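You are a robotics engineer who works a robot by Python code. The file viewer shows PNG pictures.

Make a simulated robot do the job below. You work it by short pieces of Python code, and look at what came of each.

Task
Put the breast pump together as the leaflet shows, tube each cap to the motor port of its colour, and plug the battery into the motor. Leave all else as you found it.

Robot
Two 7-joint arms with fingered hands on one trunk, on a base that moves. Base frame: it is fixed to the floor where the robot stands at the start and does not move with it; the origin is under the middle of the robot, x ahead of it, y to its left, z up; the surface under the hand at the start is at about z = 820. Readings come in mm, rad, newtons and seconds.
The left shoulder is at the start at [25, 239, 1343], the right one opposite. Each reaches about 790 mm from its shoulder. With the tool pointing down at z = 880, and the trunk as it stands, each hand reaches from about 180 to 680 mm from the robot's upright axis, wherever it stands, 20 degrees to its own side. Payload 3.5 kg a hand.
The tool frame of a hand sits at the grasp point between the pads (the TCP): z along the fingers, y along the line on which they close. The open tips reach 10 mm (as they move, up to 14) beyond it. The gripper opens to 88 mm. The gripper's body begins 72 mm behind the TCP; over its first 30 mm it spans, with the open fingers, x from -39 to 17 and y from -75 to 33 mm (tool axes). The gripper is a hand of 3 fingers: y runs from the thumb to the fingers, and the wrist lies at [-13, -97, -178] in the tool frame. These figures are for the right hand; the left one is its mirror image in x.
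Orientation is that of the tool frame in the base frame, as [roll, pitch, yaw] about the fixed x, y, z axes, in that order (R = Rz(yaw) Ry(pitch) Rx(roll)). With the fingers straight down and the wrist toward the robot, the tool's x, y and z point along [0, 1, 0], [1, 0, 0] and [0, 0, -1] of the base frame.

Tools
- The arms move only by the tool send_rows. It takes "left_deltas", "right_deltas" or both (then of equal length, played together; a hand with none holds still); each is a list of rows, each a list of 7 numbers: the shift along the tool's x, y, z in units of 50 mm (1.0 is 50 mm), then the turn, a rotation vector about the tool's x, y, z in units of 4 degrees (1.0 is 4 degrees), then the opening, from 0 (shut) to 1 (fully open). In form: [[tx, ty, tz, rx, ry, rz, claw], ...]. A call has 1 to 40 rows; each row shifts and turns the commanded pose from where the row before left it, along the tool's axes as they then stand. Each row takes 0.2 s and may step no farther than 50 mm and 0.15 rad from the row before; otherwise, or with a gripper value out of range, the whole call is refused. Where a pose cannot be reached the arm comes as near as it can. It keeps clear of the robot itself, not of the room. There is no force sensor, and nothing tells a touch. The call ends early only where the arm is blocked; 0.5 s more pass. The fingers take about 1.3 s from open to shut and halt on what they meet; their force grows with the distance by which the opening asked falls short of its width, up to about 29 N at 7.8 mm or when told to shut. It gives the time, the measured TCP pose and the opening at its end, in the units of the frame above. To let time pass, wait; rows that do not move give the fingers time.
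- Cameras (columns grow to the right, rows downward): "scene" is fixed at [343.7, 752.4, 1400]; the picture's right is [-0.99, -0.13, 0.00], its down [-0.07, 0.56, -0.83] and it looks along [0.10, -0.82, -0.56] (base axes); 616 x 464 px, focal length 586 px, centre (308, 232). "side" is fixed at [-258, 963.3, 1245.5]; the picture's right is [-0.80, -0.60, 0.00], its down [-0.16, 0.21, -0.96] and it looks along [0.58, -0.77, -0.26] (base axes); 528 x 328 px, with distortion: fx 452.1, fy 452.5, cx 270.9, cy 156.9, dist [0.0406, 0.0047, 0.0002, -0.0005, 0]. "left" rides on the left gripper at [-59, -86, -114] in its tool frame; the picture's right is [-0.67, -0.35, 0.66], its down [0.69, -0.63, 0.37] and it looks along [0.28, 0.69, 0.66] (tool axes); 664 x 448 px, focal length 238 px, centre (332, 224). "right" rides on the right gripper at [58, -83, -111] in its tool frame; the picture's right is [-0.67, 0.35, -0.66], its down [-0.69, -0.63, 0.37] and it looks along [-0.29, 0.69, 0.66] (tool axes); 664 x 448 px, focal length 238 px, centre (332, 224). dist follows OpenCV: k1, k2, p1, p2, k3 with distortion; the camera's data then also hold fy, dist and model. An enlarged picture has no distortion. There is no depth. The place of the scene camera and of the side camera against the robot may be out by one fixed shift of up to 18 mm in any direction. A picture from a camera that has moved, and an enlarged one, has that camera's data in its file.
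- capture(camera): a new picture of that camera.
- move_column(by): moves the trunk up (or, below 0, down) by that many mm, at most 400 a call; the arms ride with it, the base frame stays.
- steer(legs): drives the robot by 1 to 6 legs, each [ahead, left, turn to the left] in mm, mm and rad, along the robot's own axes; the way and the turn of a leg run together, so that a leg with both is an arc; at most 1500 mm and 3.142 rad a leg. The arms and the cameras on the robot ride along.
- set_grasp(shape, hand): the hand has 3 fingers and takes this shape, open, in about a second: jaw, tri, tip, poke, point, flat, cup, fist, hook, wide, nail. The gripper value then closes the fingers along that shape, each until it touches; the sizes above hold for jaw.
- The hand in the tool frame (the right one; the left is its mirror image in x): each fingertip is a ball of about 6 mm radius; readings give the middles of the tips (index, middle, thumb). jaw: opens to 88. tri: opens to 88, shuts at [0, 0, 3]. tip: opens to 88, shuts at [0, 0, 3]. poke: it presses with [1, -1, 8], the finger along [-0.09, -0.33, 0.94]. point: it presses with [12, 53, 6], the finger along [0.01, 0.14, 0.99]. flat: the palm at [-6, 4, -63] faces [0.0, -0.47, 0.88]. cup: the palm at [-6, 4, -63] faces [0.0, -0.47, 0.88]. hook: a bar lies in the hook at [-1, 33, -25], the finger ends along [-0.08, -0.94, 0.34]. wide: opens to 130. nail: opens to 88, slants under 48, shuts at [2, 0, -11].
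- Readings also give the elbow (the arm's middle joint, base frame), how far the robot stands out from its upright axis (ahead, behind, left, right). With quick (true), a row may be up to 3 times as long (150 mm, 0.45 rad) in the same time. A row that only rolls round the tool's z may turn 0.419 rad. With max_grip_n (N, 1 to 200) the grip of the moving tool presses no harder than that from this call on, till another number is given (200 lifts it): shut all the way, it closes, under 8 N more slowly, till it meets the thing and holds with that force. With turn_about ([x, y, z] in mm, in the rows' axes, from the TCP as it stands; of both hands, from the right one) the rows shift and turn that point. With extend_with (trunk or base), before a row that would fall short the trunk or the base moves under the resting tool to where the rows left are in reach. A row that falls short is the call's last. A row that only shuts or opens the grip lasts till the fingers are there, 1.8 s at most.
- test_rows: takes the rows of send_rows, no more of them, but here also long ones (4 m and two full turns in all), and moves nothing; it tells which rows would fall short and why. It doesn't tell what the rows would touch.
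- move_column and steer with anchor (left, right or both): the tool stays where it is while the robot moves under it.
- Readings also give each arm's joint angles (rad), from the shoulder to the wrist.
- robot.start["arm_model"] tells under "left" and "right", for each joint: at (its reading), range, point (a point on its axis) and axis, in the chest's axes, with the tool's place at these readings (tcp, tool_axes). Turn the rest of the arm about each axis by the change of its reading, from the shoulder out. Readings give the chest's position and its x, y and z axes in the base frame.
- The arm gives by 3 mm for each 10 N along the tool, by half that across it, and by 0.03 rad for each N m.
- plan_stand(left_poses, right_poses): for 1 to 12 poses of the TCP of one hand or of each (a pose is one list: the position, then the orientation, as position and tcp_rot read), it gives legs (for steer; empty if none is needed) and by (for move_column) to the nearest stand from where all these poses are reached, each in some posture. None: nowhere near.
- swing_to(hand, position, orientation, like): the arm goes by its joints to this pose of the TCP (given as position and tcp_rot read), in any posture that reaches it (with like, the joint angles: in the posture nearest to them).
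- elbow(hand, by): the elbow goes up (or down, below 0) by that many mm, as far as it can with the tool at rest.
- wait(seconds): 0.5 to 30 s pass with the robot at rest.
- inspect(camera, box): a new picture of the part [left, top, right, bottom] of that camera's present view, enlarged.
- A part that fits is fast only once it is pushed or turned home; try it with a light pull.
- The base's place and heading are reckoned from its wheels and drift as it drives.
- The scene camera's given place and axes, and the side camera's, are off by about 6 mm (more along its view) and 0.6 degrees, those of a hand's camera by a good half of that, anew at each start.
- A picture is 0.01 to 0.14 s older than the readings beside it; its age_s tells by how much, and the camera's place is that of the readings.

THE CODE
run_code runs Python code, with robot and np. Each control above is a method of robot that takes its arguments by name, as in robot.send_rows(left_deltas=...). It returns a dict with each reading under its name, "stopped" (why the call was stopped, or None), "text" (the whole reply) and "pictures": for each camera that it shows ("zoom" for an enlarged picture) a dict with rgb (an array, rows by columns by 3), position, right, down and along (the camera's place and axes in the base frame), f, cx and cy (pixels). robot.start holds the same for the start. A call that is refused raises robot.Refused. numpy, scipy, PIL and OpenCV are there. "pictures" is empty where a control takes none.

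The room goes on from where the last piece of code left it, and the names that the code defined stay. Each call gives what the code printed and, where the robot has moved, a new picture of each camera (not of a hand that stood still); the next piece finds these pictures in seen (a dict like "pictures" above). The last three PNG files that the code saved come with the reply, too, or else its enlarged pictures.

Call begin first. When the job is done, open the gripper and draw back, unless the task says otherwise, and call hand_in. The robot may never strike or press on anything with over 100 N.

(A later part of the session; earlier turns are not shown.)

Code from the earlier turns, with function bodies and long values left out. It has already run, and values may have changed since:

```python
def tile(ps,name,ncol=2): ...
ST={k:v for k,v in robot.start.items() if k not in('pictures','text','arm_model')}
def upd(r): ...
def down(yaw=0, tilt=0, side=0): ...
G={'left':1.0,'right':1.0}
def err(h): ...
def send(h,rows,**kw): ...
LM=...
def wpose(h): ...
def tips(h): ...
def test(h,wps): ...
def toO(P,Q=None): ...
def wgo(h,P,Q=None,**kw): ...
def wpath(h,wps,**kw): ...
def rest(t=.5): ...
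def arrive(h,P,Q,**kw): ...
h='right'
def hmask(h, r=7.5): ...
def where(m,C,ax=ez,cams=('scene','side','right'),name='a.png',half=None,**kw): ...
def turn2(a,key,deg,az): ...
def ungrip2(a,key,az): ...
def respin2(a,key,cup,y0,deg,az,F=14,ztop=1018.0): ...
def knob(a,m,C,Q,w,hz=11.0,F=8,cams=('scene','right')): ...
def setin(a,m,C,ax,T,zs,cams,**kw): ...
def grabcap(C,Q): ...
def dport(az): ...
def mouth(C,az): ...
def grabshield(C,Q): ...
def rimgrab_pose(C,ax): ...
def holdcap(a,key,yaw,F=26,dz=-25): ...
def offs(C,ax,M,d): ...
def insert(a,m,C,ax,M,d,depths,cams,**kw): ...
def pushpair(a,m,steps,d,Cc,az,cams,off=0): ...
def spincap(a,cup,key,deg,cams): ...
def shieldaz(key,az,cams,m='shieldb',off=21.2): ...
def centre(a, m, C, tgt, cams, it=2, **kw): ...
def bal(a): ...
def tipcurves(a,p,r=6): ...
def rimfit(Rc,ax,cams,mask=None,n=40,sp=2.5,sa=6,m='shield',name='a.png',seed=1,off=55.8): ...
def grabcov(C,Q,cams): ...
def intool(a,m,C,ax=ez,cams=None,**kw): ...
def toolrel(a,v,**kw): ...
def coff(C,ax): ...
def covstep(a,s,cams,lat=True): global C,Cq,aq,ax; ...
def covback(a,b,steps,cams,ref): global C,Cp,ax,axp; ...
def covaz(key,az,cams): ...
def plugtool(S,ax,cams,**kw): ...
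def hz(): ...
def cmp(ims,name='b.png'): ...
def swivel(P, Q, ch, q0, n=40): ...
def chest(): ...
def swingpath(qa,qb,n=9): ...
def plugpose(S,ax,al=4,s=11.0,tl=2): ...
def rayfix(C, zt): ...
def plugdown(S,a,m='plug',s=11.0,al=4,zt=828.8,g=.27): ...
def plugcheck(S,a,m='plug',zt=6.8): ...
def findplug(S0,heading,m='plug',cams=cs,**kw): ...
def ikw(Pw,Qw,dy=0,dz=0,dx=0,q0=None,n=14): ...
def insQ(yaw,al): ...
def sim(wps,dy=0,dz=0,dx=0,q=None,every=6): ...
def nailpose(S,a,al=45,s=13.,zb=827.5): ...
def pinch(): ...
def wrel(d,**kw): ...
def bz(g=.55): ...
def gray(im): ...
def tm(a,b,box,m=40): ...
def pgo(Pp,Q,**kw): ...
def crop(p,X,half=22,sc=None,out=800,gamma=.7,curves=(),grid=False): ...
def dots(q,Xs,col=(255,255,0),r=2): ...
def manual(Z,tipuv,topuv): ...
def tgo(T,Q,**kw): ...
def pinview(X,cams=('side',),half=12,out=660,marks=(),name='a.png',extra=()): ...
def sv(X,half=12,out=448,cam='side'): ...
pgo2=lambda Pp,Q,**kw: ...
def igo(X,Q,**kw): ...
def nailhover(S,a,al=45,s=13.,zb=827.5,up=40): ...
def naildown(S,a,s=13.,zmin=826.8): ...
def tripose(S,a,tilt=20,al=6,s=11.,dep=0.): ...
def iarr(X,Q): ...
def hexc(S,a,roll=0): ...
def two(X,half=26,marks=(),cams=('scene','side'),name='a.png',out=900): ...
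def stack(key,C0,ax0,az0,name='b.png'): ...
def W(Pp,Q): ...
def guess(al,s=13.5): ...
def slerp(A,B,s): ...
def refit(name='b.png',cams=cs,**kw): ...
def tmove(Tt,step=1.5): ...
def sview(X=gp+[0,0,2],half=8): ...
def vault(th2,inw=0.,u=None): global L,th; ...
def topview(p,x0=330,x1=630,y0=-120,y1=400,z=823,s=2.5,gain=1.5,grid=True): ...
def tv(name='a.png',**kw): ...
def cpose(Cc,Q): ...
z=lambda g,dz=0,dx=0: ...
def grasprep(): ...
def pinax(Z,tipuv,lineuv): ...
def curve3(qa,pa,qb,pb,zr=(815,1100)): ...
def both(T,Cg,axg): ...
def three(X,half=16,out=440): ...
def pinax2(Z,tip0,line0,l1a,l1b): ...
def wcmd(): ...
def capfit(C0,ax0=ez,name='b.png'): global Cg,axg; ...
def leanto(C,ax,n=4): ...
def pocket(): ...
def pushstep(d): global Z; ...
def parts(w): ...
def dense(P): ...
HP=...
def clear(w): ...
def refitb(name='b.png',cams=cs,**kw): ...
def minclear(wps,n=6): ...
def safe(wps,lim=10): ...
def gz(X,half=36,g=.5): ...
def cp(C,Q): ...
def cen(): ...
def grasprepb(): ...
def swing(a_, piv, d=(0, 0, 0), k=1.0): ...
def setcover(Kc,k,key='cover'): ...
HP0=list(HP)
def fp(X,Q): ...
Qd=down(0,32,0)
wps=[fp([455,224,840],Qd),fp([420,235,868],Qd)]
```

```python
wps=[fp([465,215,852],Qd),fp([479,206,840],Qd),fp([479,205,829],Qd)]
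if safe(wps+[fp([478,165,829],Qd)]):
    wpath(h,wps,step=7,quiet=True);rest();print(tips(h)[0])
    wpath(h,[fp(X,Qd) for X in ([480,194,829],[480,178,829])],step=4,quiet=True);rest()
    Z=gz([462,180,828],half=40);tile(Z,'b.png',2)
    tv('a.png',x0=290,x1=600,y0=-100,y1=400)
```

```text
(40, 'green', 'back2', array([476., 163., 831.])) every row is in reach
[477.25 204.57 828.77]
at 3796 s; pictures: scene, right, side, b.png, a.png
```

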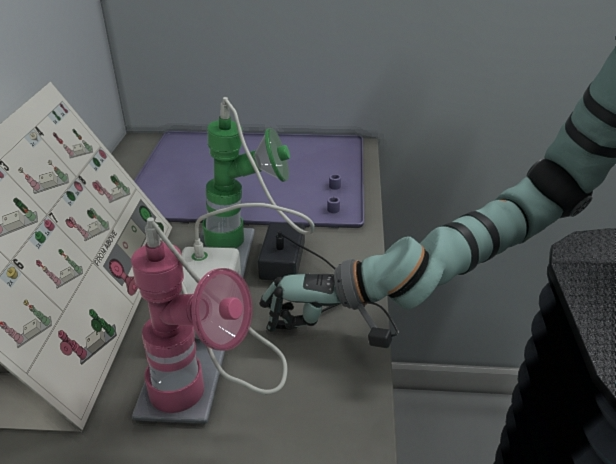

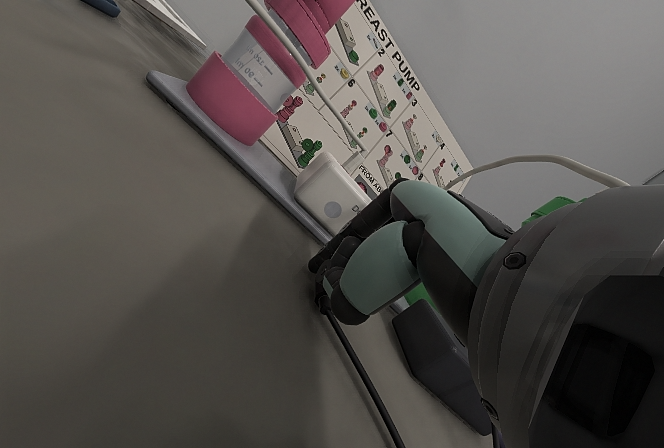

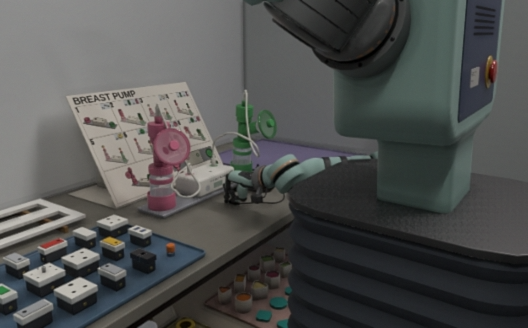

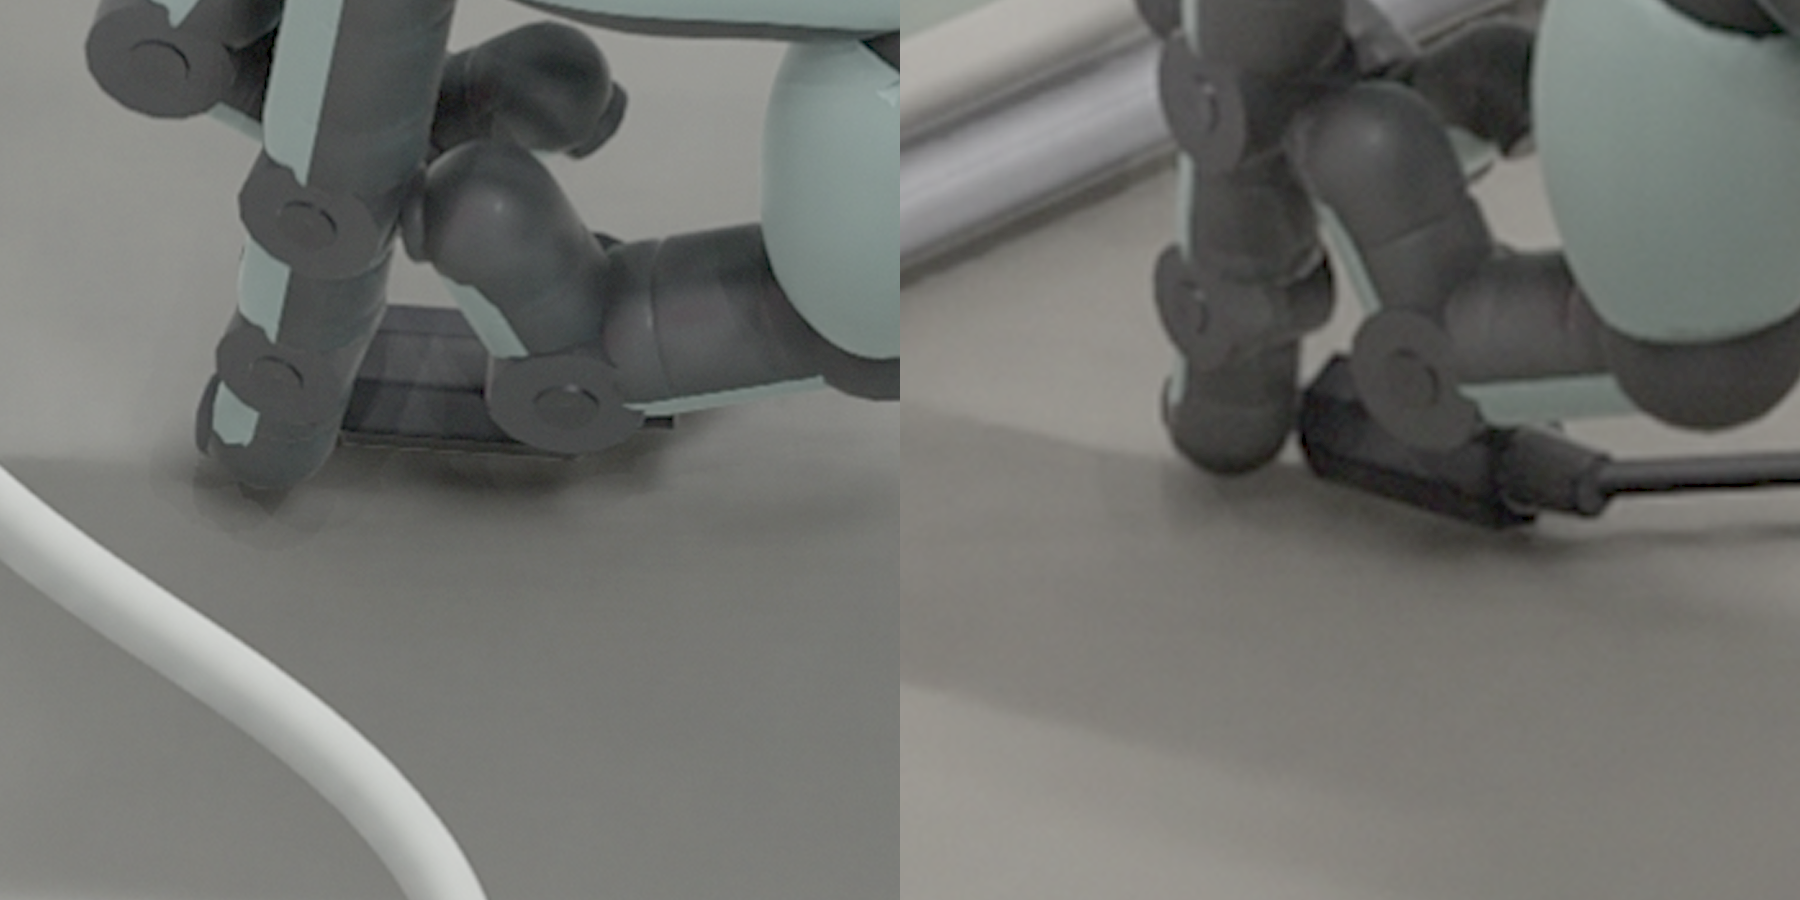

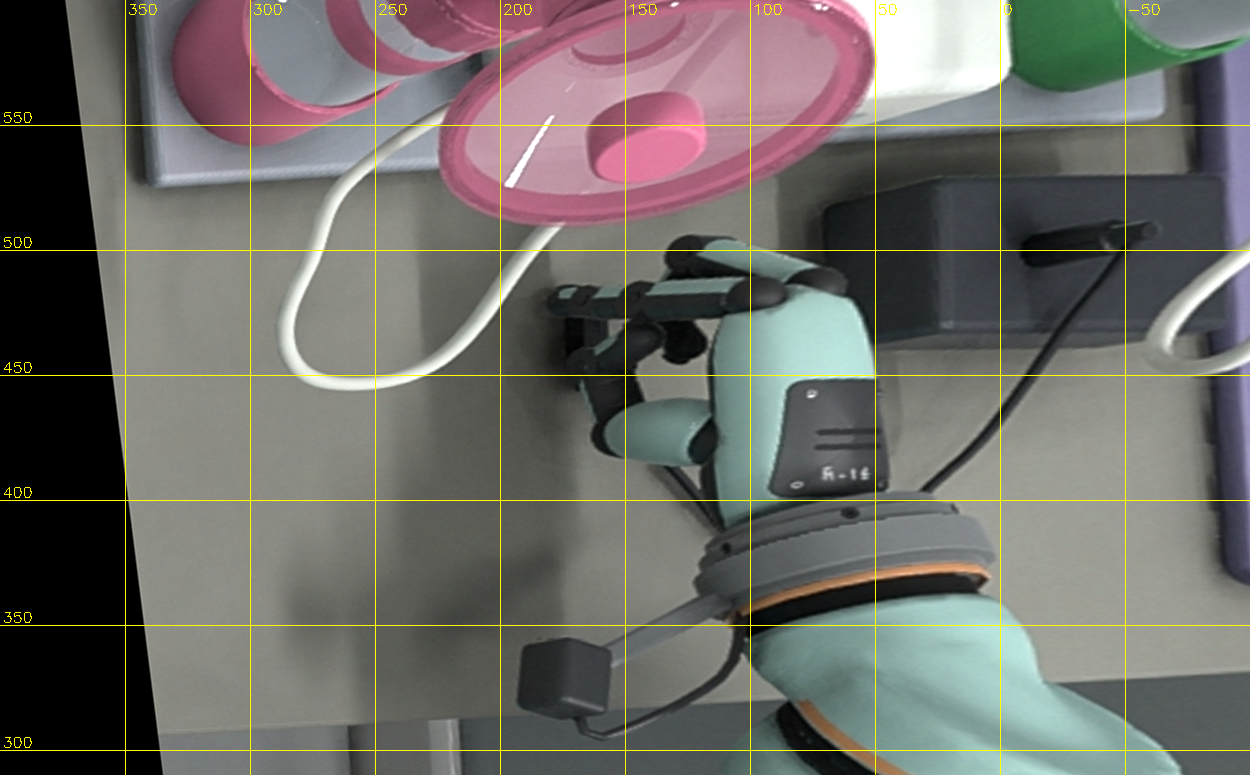

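```python
wps=[fp(X,Qd) for X in ([480,166,829],[477,153,829])]
if safe(wps):
    wpath(h,wps,step=4,quiet=True);rest()
    Z=gz([462,160,828],half=40)
    wpath(h,[fp([479,160,834],Qd),fp([462,200,855],Qd),fp([430,215,865],Qd)],step=7,quiet=True);rest()
    tile(Z,'b.png',2)
    tv('a.png',x0=290,x1=600,y0=-100,y1=400)
```

```text
(33, 'green', 'back', array([475., 151., 831.])) every row is in reach
at 3802 s; pictures: scene, right, side, b.png, a.png
```

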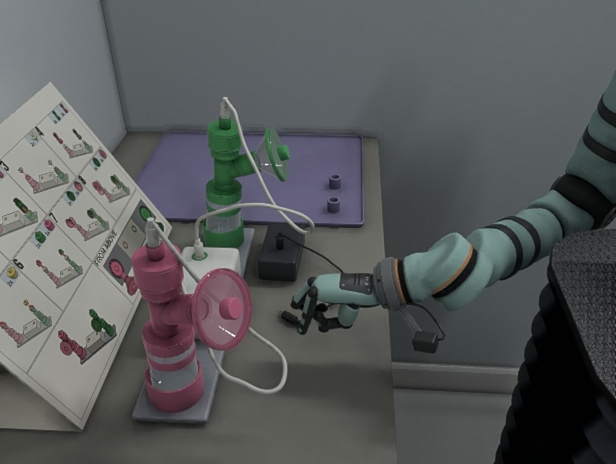

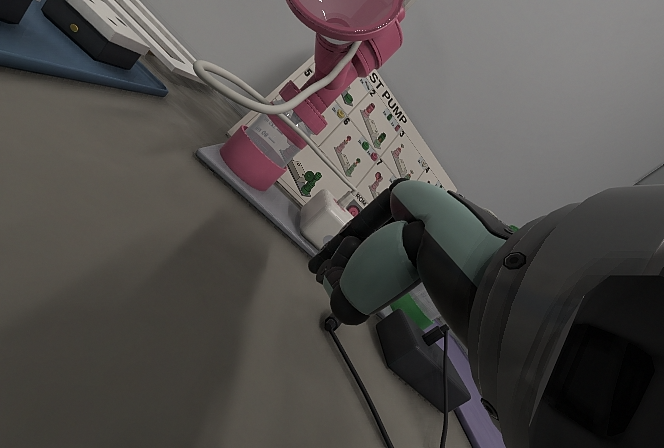

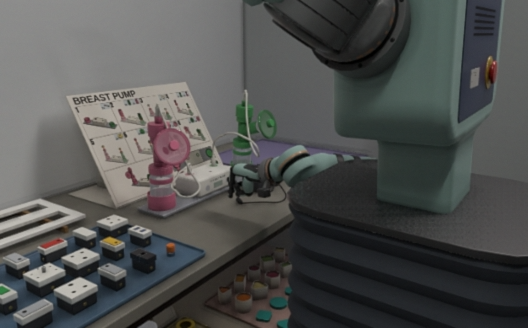

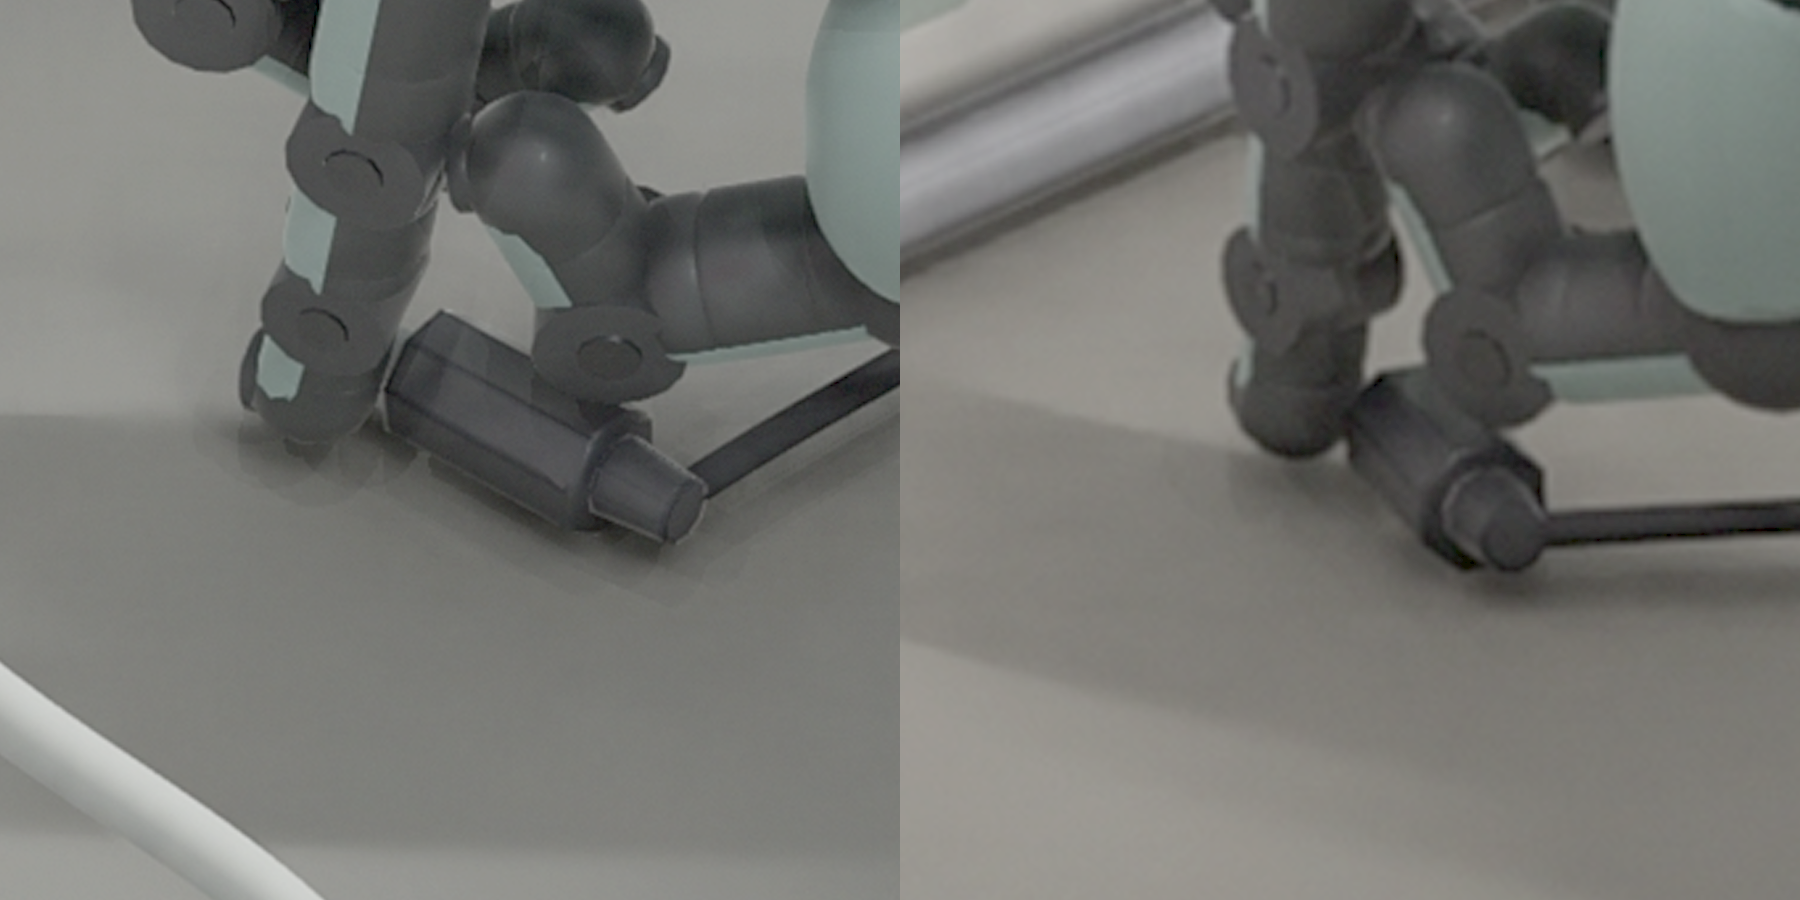

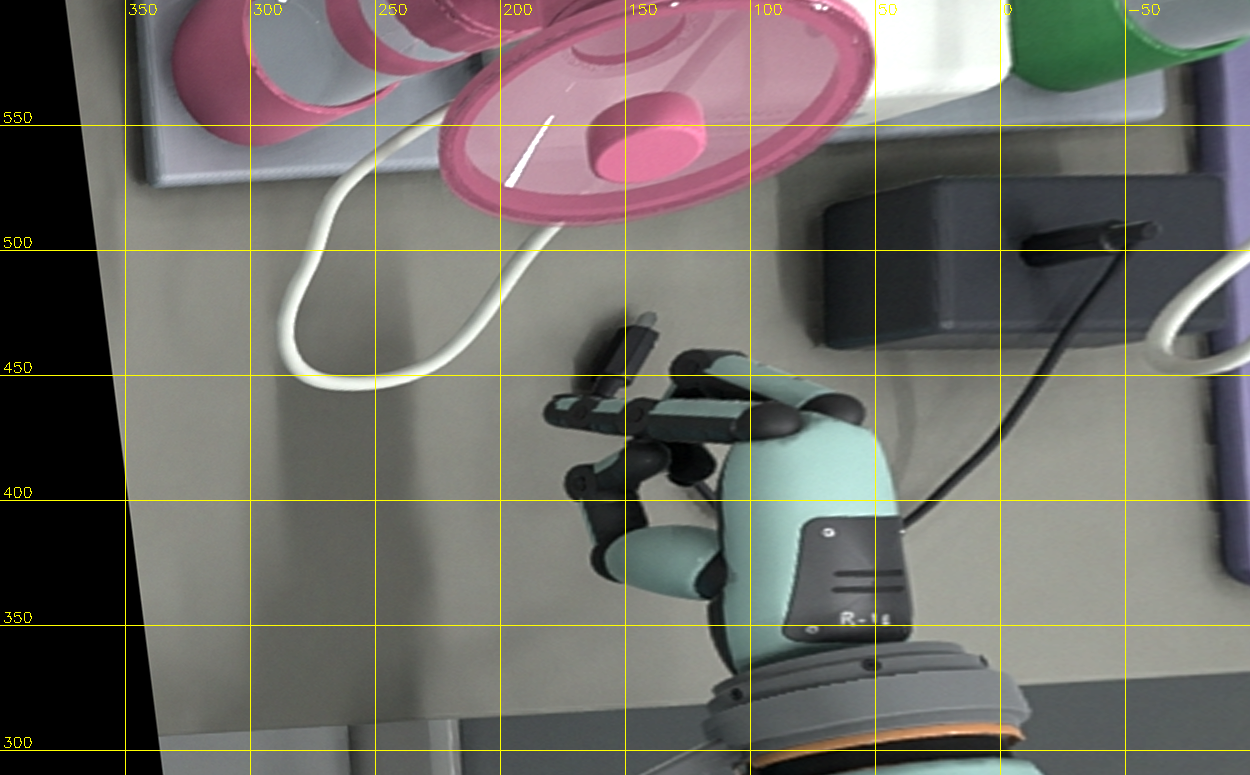

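```python
wps=[fp([432,170,850],Qd),fp([438,139,840],Qd),fp([438,139,828.5],Qd)]
w2=[fp(X,Qd) for X in ([432,160,828.5],[428,190,828.5])]
if safe(wps+w2):
    wpath(h,wps,step=7,quiet=True);rest();print(tips(h)[0])
    wpath(h,w2,step=4,quiet=True);rest()
    Z=gz([450,185,828],half=45)
    tile(Z,'b.png',2)
    tv('a.png',x0=290,x1=600,y0=-100,y1=400)
```

```text
(25, 'green', 'mk', array([436., 137., 842.])) every row is in reach
[436.82 138.59 828.37]
at 3810 s; pictures: scene, right, side, b.png, a.png
```

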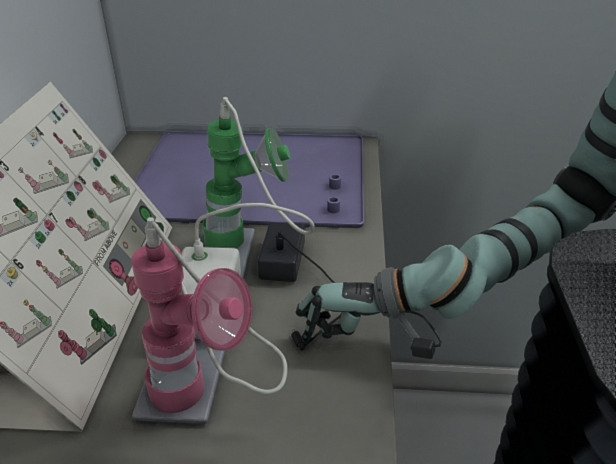

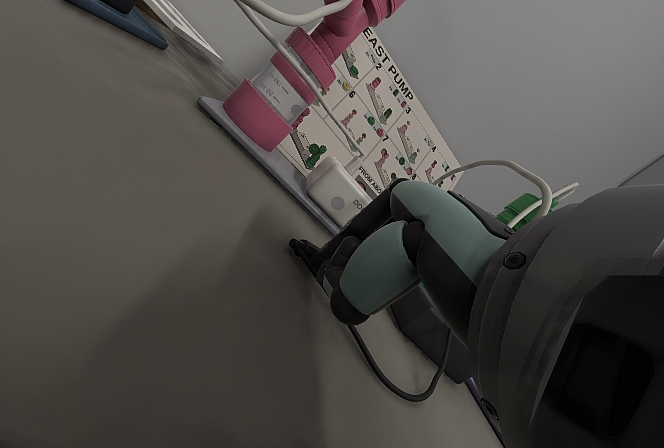

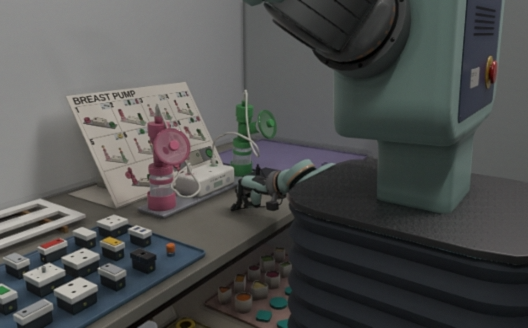

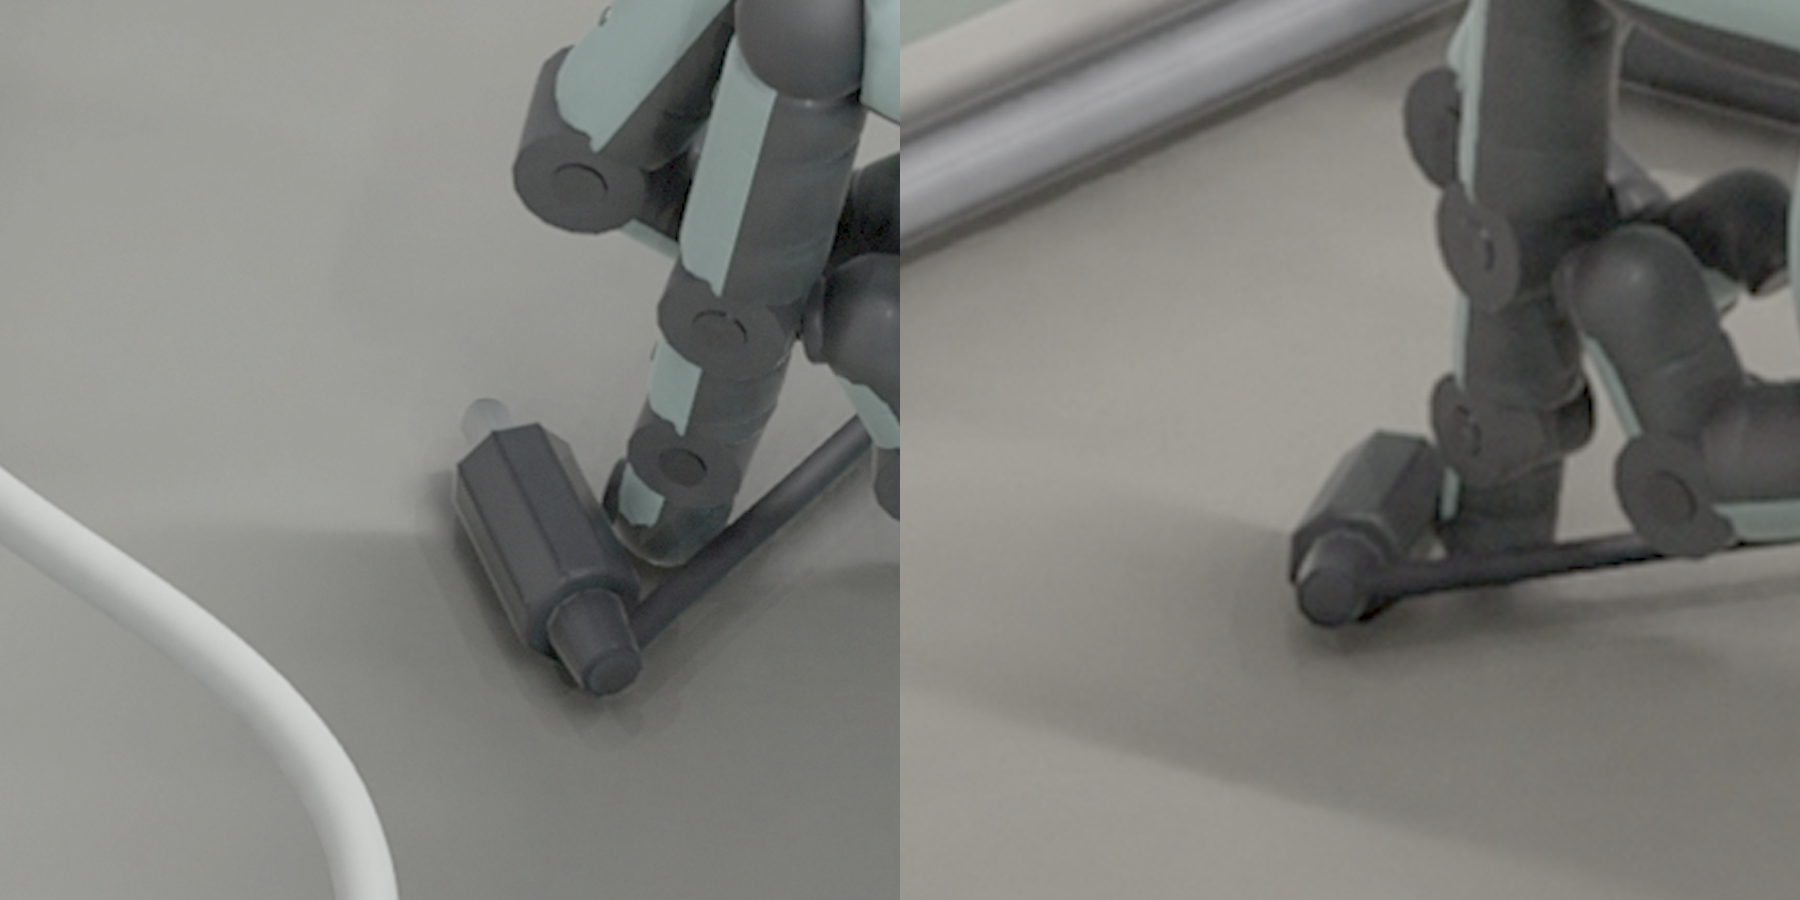

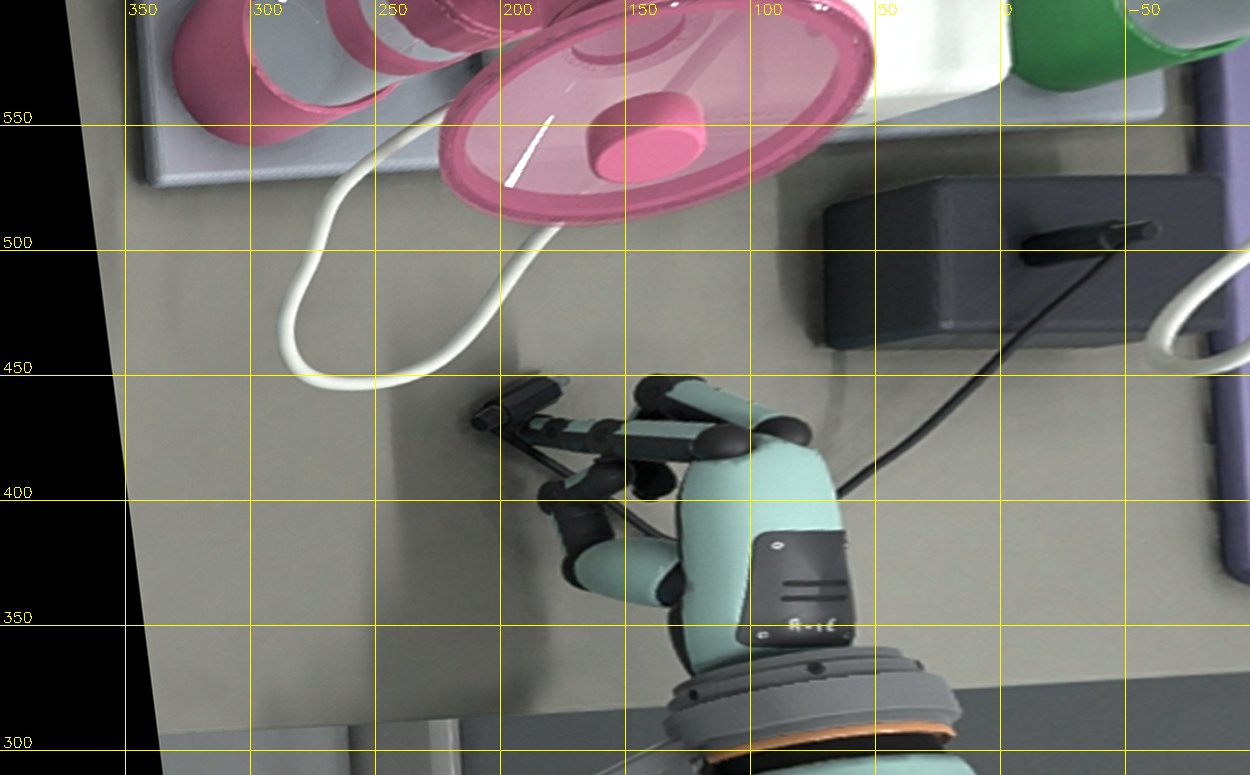

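```python
wpath(h,[fp([427.5,186,831],Qd),fp([425,182,846],Qd),fp([405,185,872],Qd)],step=5,quiet=True);rest()
upd(robot.set_grasp(shape='tri',hand='right'));G[h]=1.0
send(h,[[0,0,0,0,0,0,.3]],max_grip_n=7);G[h]=.3
HP[:]=HP0
tv('a.png',x0=290,x1=600,y0=-100,y1=400)
```

```text
at 3816 s; pictures: scene, right, side, a.png
```

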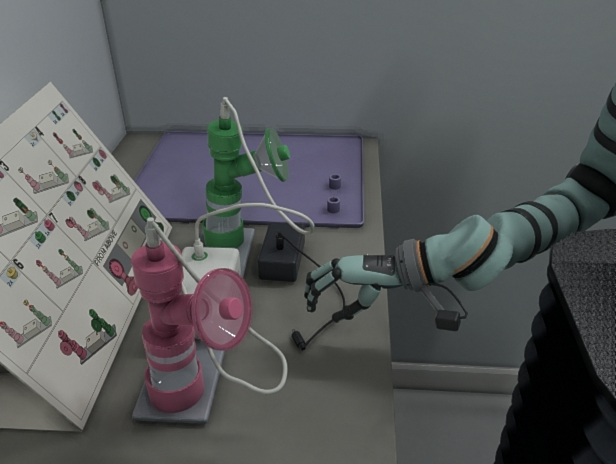

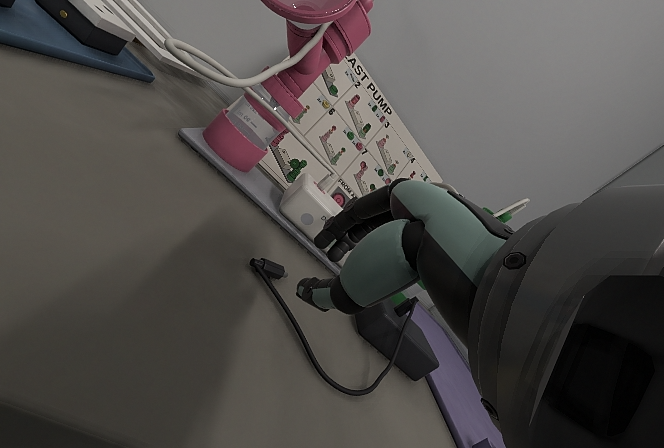

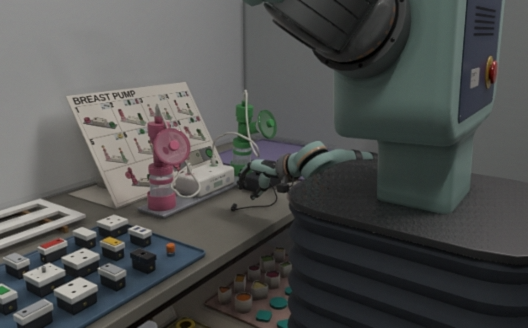

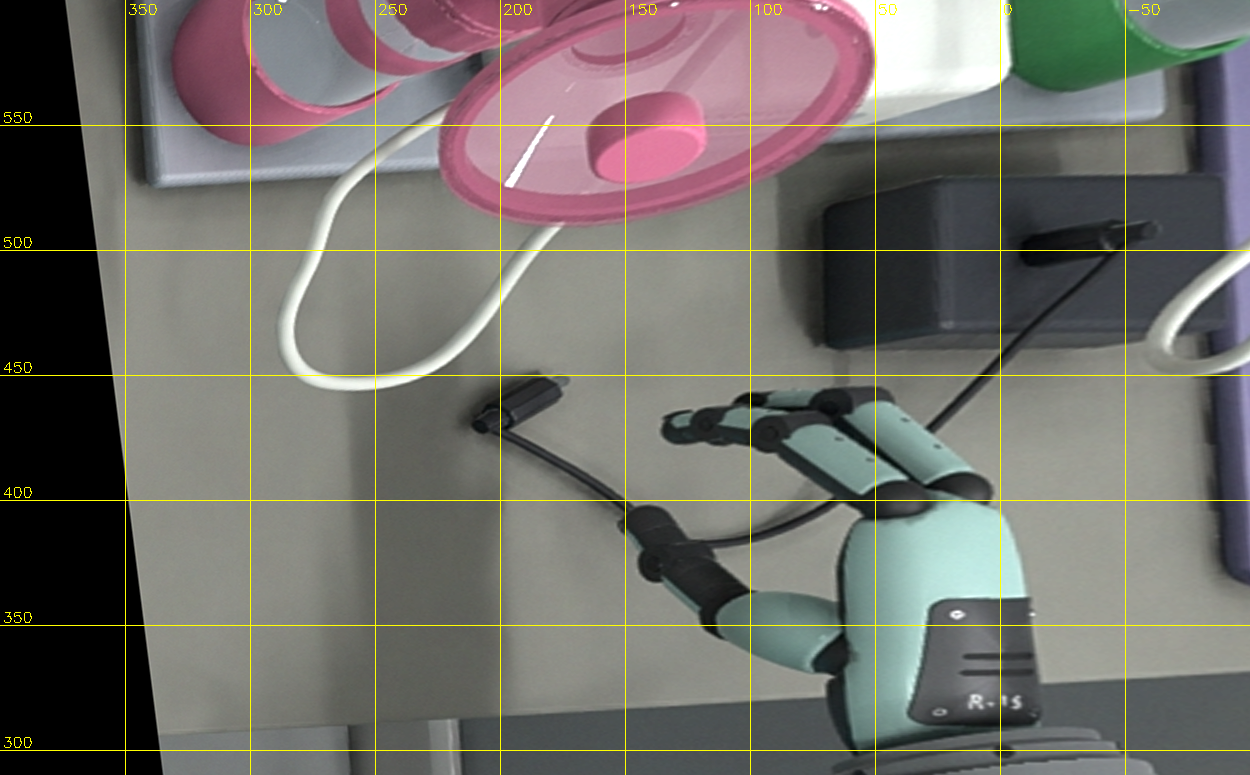

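```python
S2,a2=findplug([444.5,182,826.4],28,m='bplug',fixz=True,name='b.png')
a2=np.r_[a2[:2],0];a2/=np.linalg.norm(a2)
Pg,Qg=plugpose(S2,a2,6,11);print(Pg,clear((Pg,Qg)),'||',clear((Pg+[0,0,26],Qg)))
for y in (-8,0,6): print(y,clear((np.array([463,y,865.]),down(-2,31,-17))),'||',clear((np.array([460,y,880.]),down(-2,31,-9))))
print({k:v for k,v in LM.items() if 'port' in k})
for al in (10,20,28):
  for yaw in (0,10,20,30):
    Qi=insQ(yaw,al);P=LM['mport']+[0,0,21];print(al,yaw,clear((P+[0,0,10],Qi)),test(h,[toO(P+[-60,20,15],Qi),toO(P-[0,0,6],Qi)])[:70])
```

```text
bplug score 98/223 C [444.27 184.68 826.39] ax [ 30.86 -58.97   2.95]
[438.11 194.17 829.36] green 28 flange | pink 84 kn | cover 132 flange || green 31 back2 | pink 74 kn | cover 131 flange
-8 green 57 kn | pink 216 kn | cover 20 kn2 || green 60 kn | pink 224 idx | cover 8 kn2
0 green 50 kn | pink 209 kn | cover 22 kn2 || green 53 kn | pink 217 idx | cover 9 kn2
6 green 45 kn | pink 204 kn | cover 24 kn2 || green 48 kn | pink 212 idx | cover 11 kn2
{'pport': array([591.12, 193.88, 881.25]), 'gport': array([597.59,  98.13, 881.31]), 'mport': array([564.43, 143.99, 881.28])}
10 0 green 36 back | pink 43 wrist | cover 105 kn right hand would fall short: row 11, 12, 13, 14, 15 (row 11: joint 7 a
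10 10 green 23 back2 | pink 61 thumb | cover 98 kn right hand would fall short: row 12, 13, 14 (row 12: joint 7 at its en
10 20 green 6 back2 | pink 69 thumb | cover 93 back right hand would fall short: row 13, 14 (row 13: the arm would meet th
10 30 green -10 back2 | pink 76 thumb | cover 82 back every row is in reach
20 0 green 31 back | pink 46 wrist | cover 101 kn right hand would fall short: row 13, 14, 15 (row 13: the arm would mee
20 10 green 16 back2 | pink 61 thumb | cover 96 kn every row is in reach
20 20 green 1 back2 | pink 68 thumb | cover 88 back every row is in reach
20 30 green -21 flange | pink 75 thumb | cover 77 back every row is in reach
28 0 green 23 back | pink 51 cam | cover 100 kn right hand would fall short: row 13, 14 (row 13: the arm would meet th
28 10 green 10 back2 | pink 60 thumb | cover 95 kn every row is in reach
28 20 green -5 back2 | pink 67 thumb | cover 85 back every row is in reach
28 30 green -22 flange | pink 74 thumb | cover 75 back every row is in reach
at 3816 s; pictures: scene, side, b.png
```

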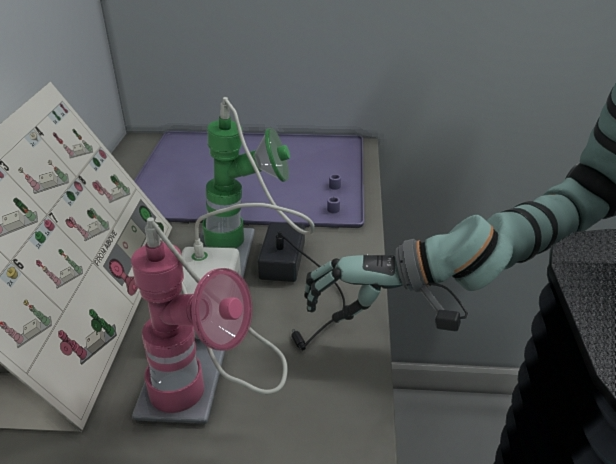

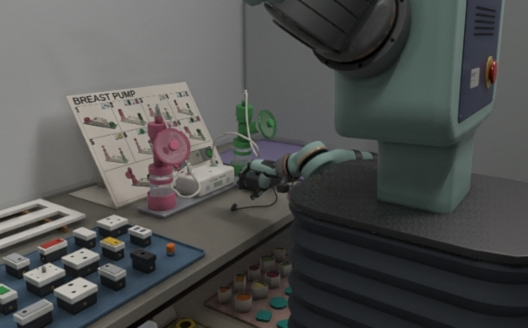

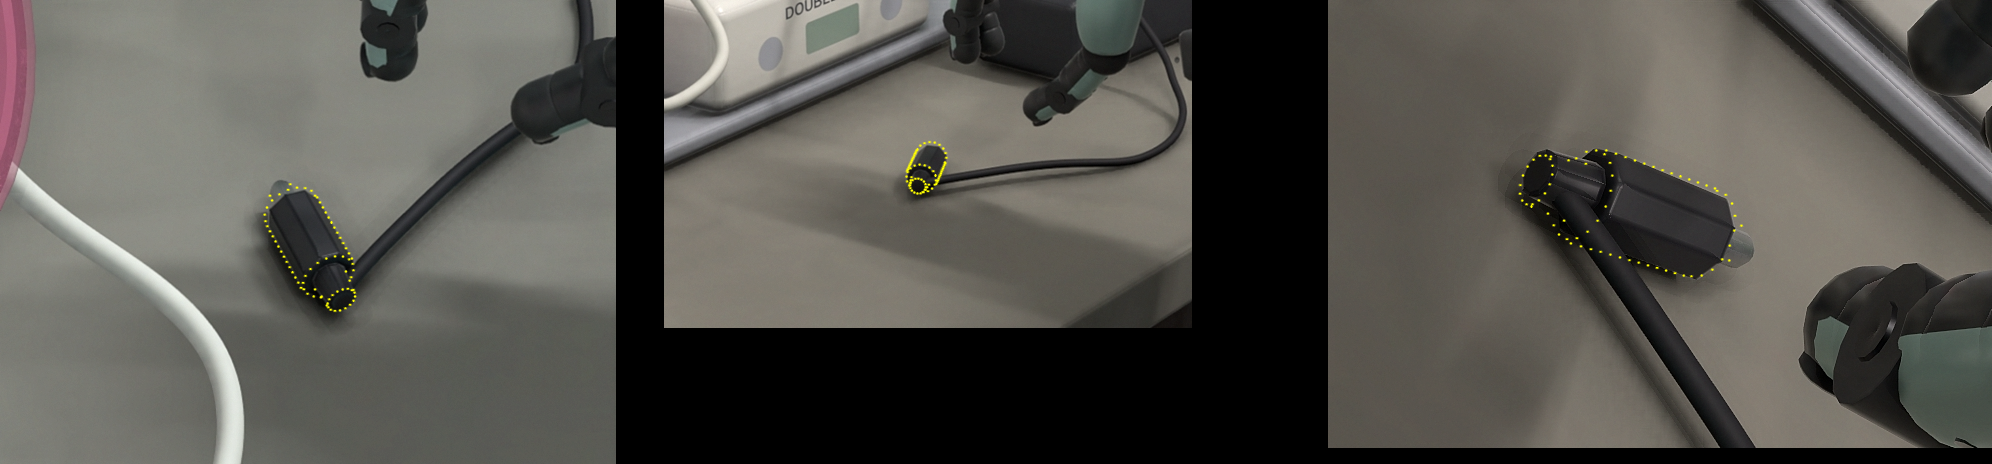

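```python
Pg,Qg=plugpose(S2,a2,6,10.5);Pg[2]=829.5
yoff=Qg[:,1]*np.array([1,1,0])*1.0
wps=[(Pg+[-14,0,40],slerp(wpose(h)[1],Qg,.7)),(Pg+[0,0,20]+yoff,Qg)]
if safe(wps):
    wpath(h,wps,g=.25,step=10,astep=3,quiet=True);arrive(h,Pg+[0,0,12]+yoff,Qg,step=6)
    print(tips(h),ST['right_fingertips'])
    S2,ax=where('bplug',S2,a2,mask=hmask(h),half=24,n=16,sp=1,sa=3,fixz=True,ranges=(2,1.3,1,.6),name='b.png');p,R=wpose(h);print('S in tool',R.T@(S2-p))
    Z=gz(S2-11*a2+[0,0,6],half=30);tile([dots(q,[tips(h),tips(h)-[0,0,12]]) for q in Z],'a.png',2)
```

```text
(31, 'green', 'back2', array([439., 194., 850.])) every row is in reach
right arrived [440.2 193.6 842.3] off [ 0.98 -0.67  0.8 ] [ 0.04 -0.09 -0.08] elb [160.2, -71.8, 1012.6]
[[451.23 207.51 839.13]
 [458.7  195.39 840.53]
 [425.42 184.41 839.28]] [[6.6, 16.5, 3.1], [-7.7, 16.7, 3.2], [0.0, -17.5, 2.4]]
bplug score 89/197 C [444.55 184.58 826.39] ax [ 31.39 -58.4    3.25]
S in tool [-8.24 -1.5  16.82]
at 3821 s; pictures: scene, right, side, b.png, a.png
```

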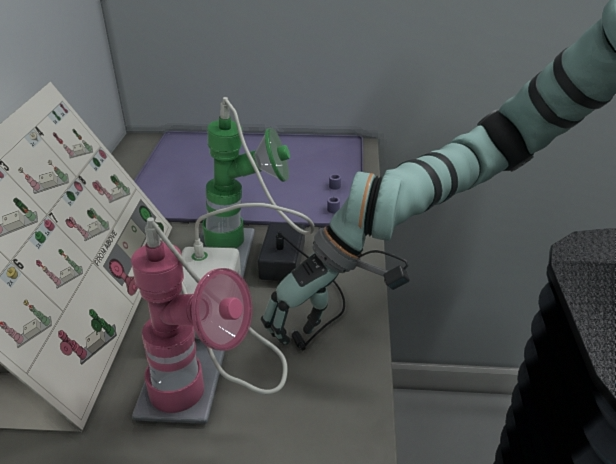

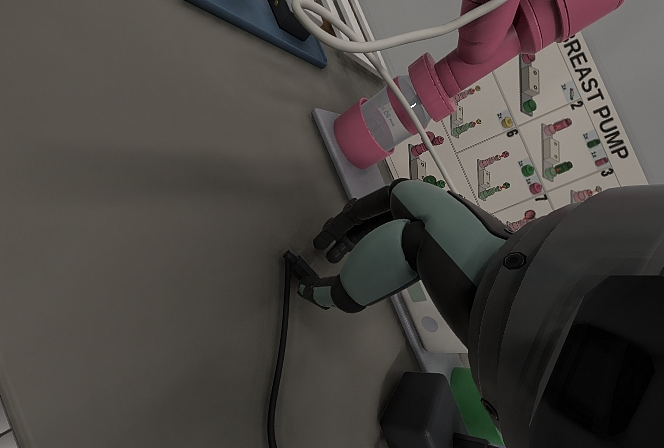

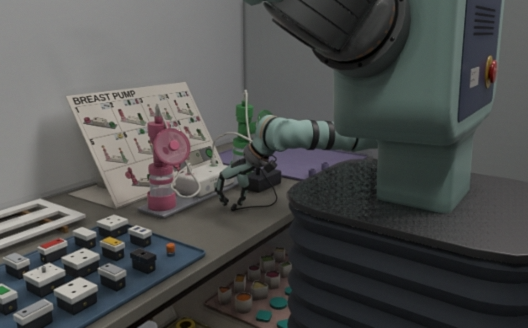

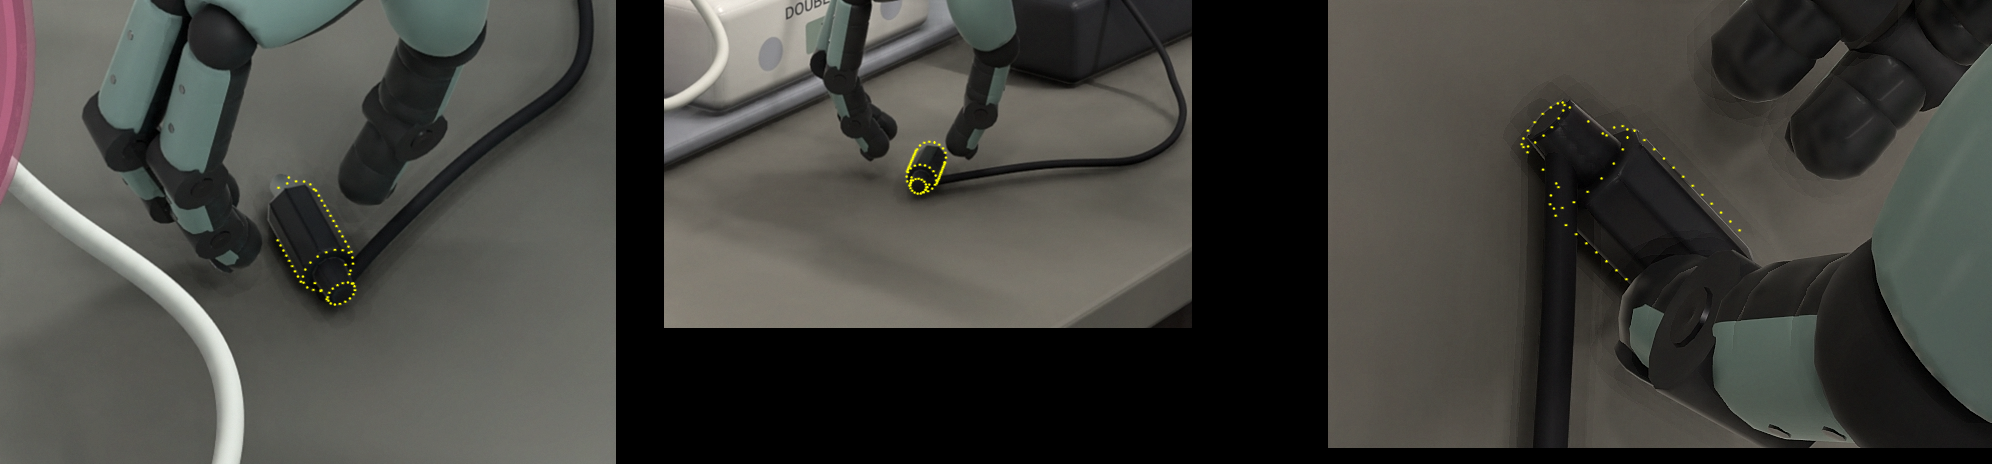

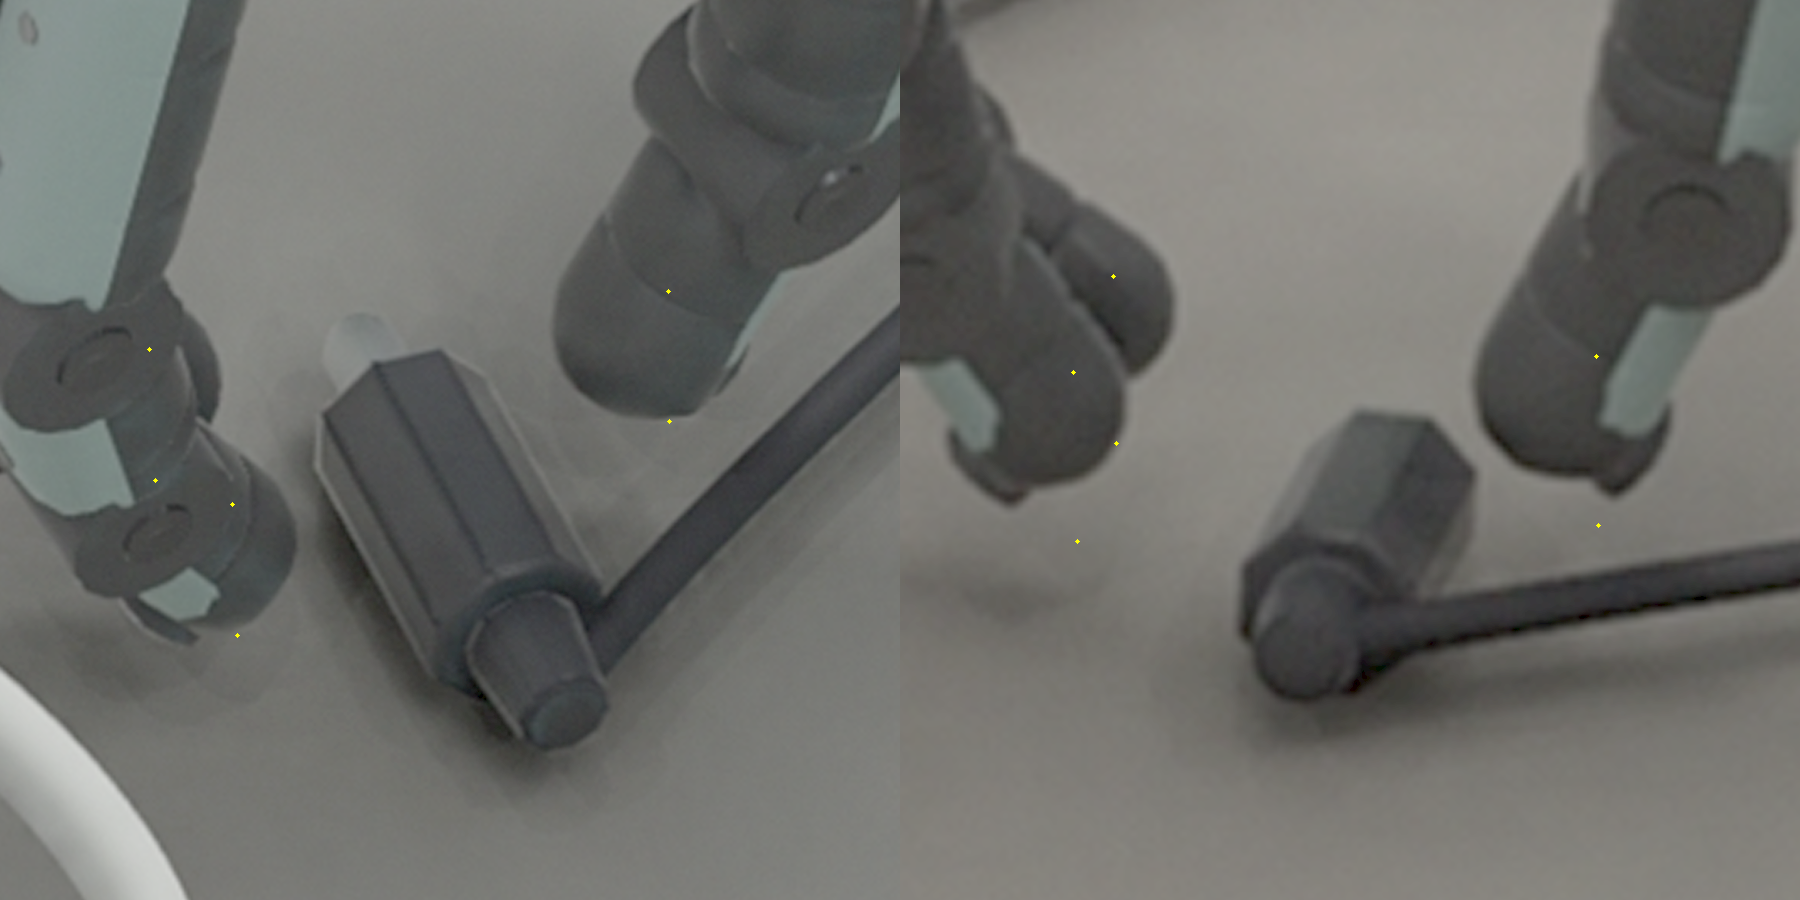

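```python
e0=err(h)[0]
wrel([0,0,-10],step=3);print(tips(h)[:,2],err(h)[0]-e0)
wrel(-1.3*a2+[0,0,-2.0],step=1);print(tips(h)[:,2],err(h)[0]-e0)
S2,ax=where('bplug',S2,a2,mask=hmask(h),half=24,n=16,sp=1,sa=3,fixz=True,ranges=(2,1.3,1,.6),name='b.png');p,R=wpose(h);print('S in tool',R.T@(S2-p))
Z=gz(S2-11*a2+[0,0,3],half=30);tile([dots(q,[tips(h)]) for q in Z],'a.png',2)
```

```text
[828.93 830.33 829.08] [ 0.8  0.9 -0.2]
[826.51 827.88 828.67] [-0.13  0.68 -0.6 ]
bplug score 86/192 C [443.09 184.28 826.39] ax [ 28.23 -61.65   2.47]
S in tool [-11.04  -2.67   4.37]
at 3825 s; pictures: scene, right, side, b.png, a.png
```

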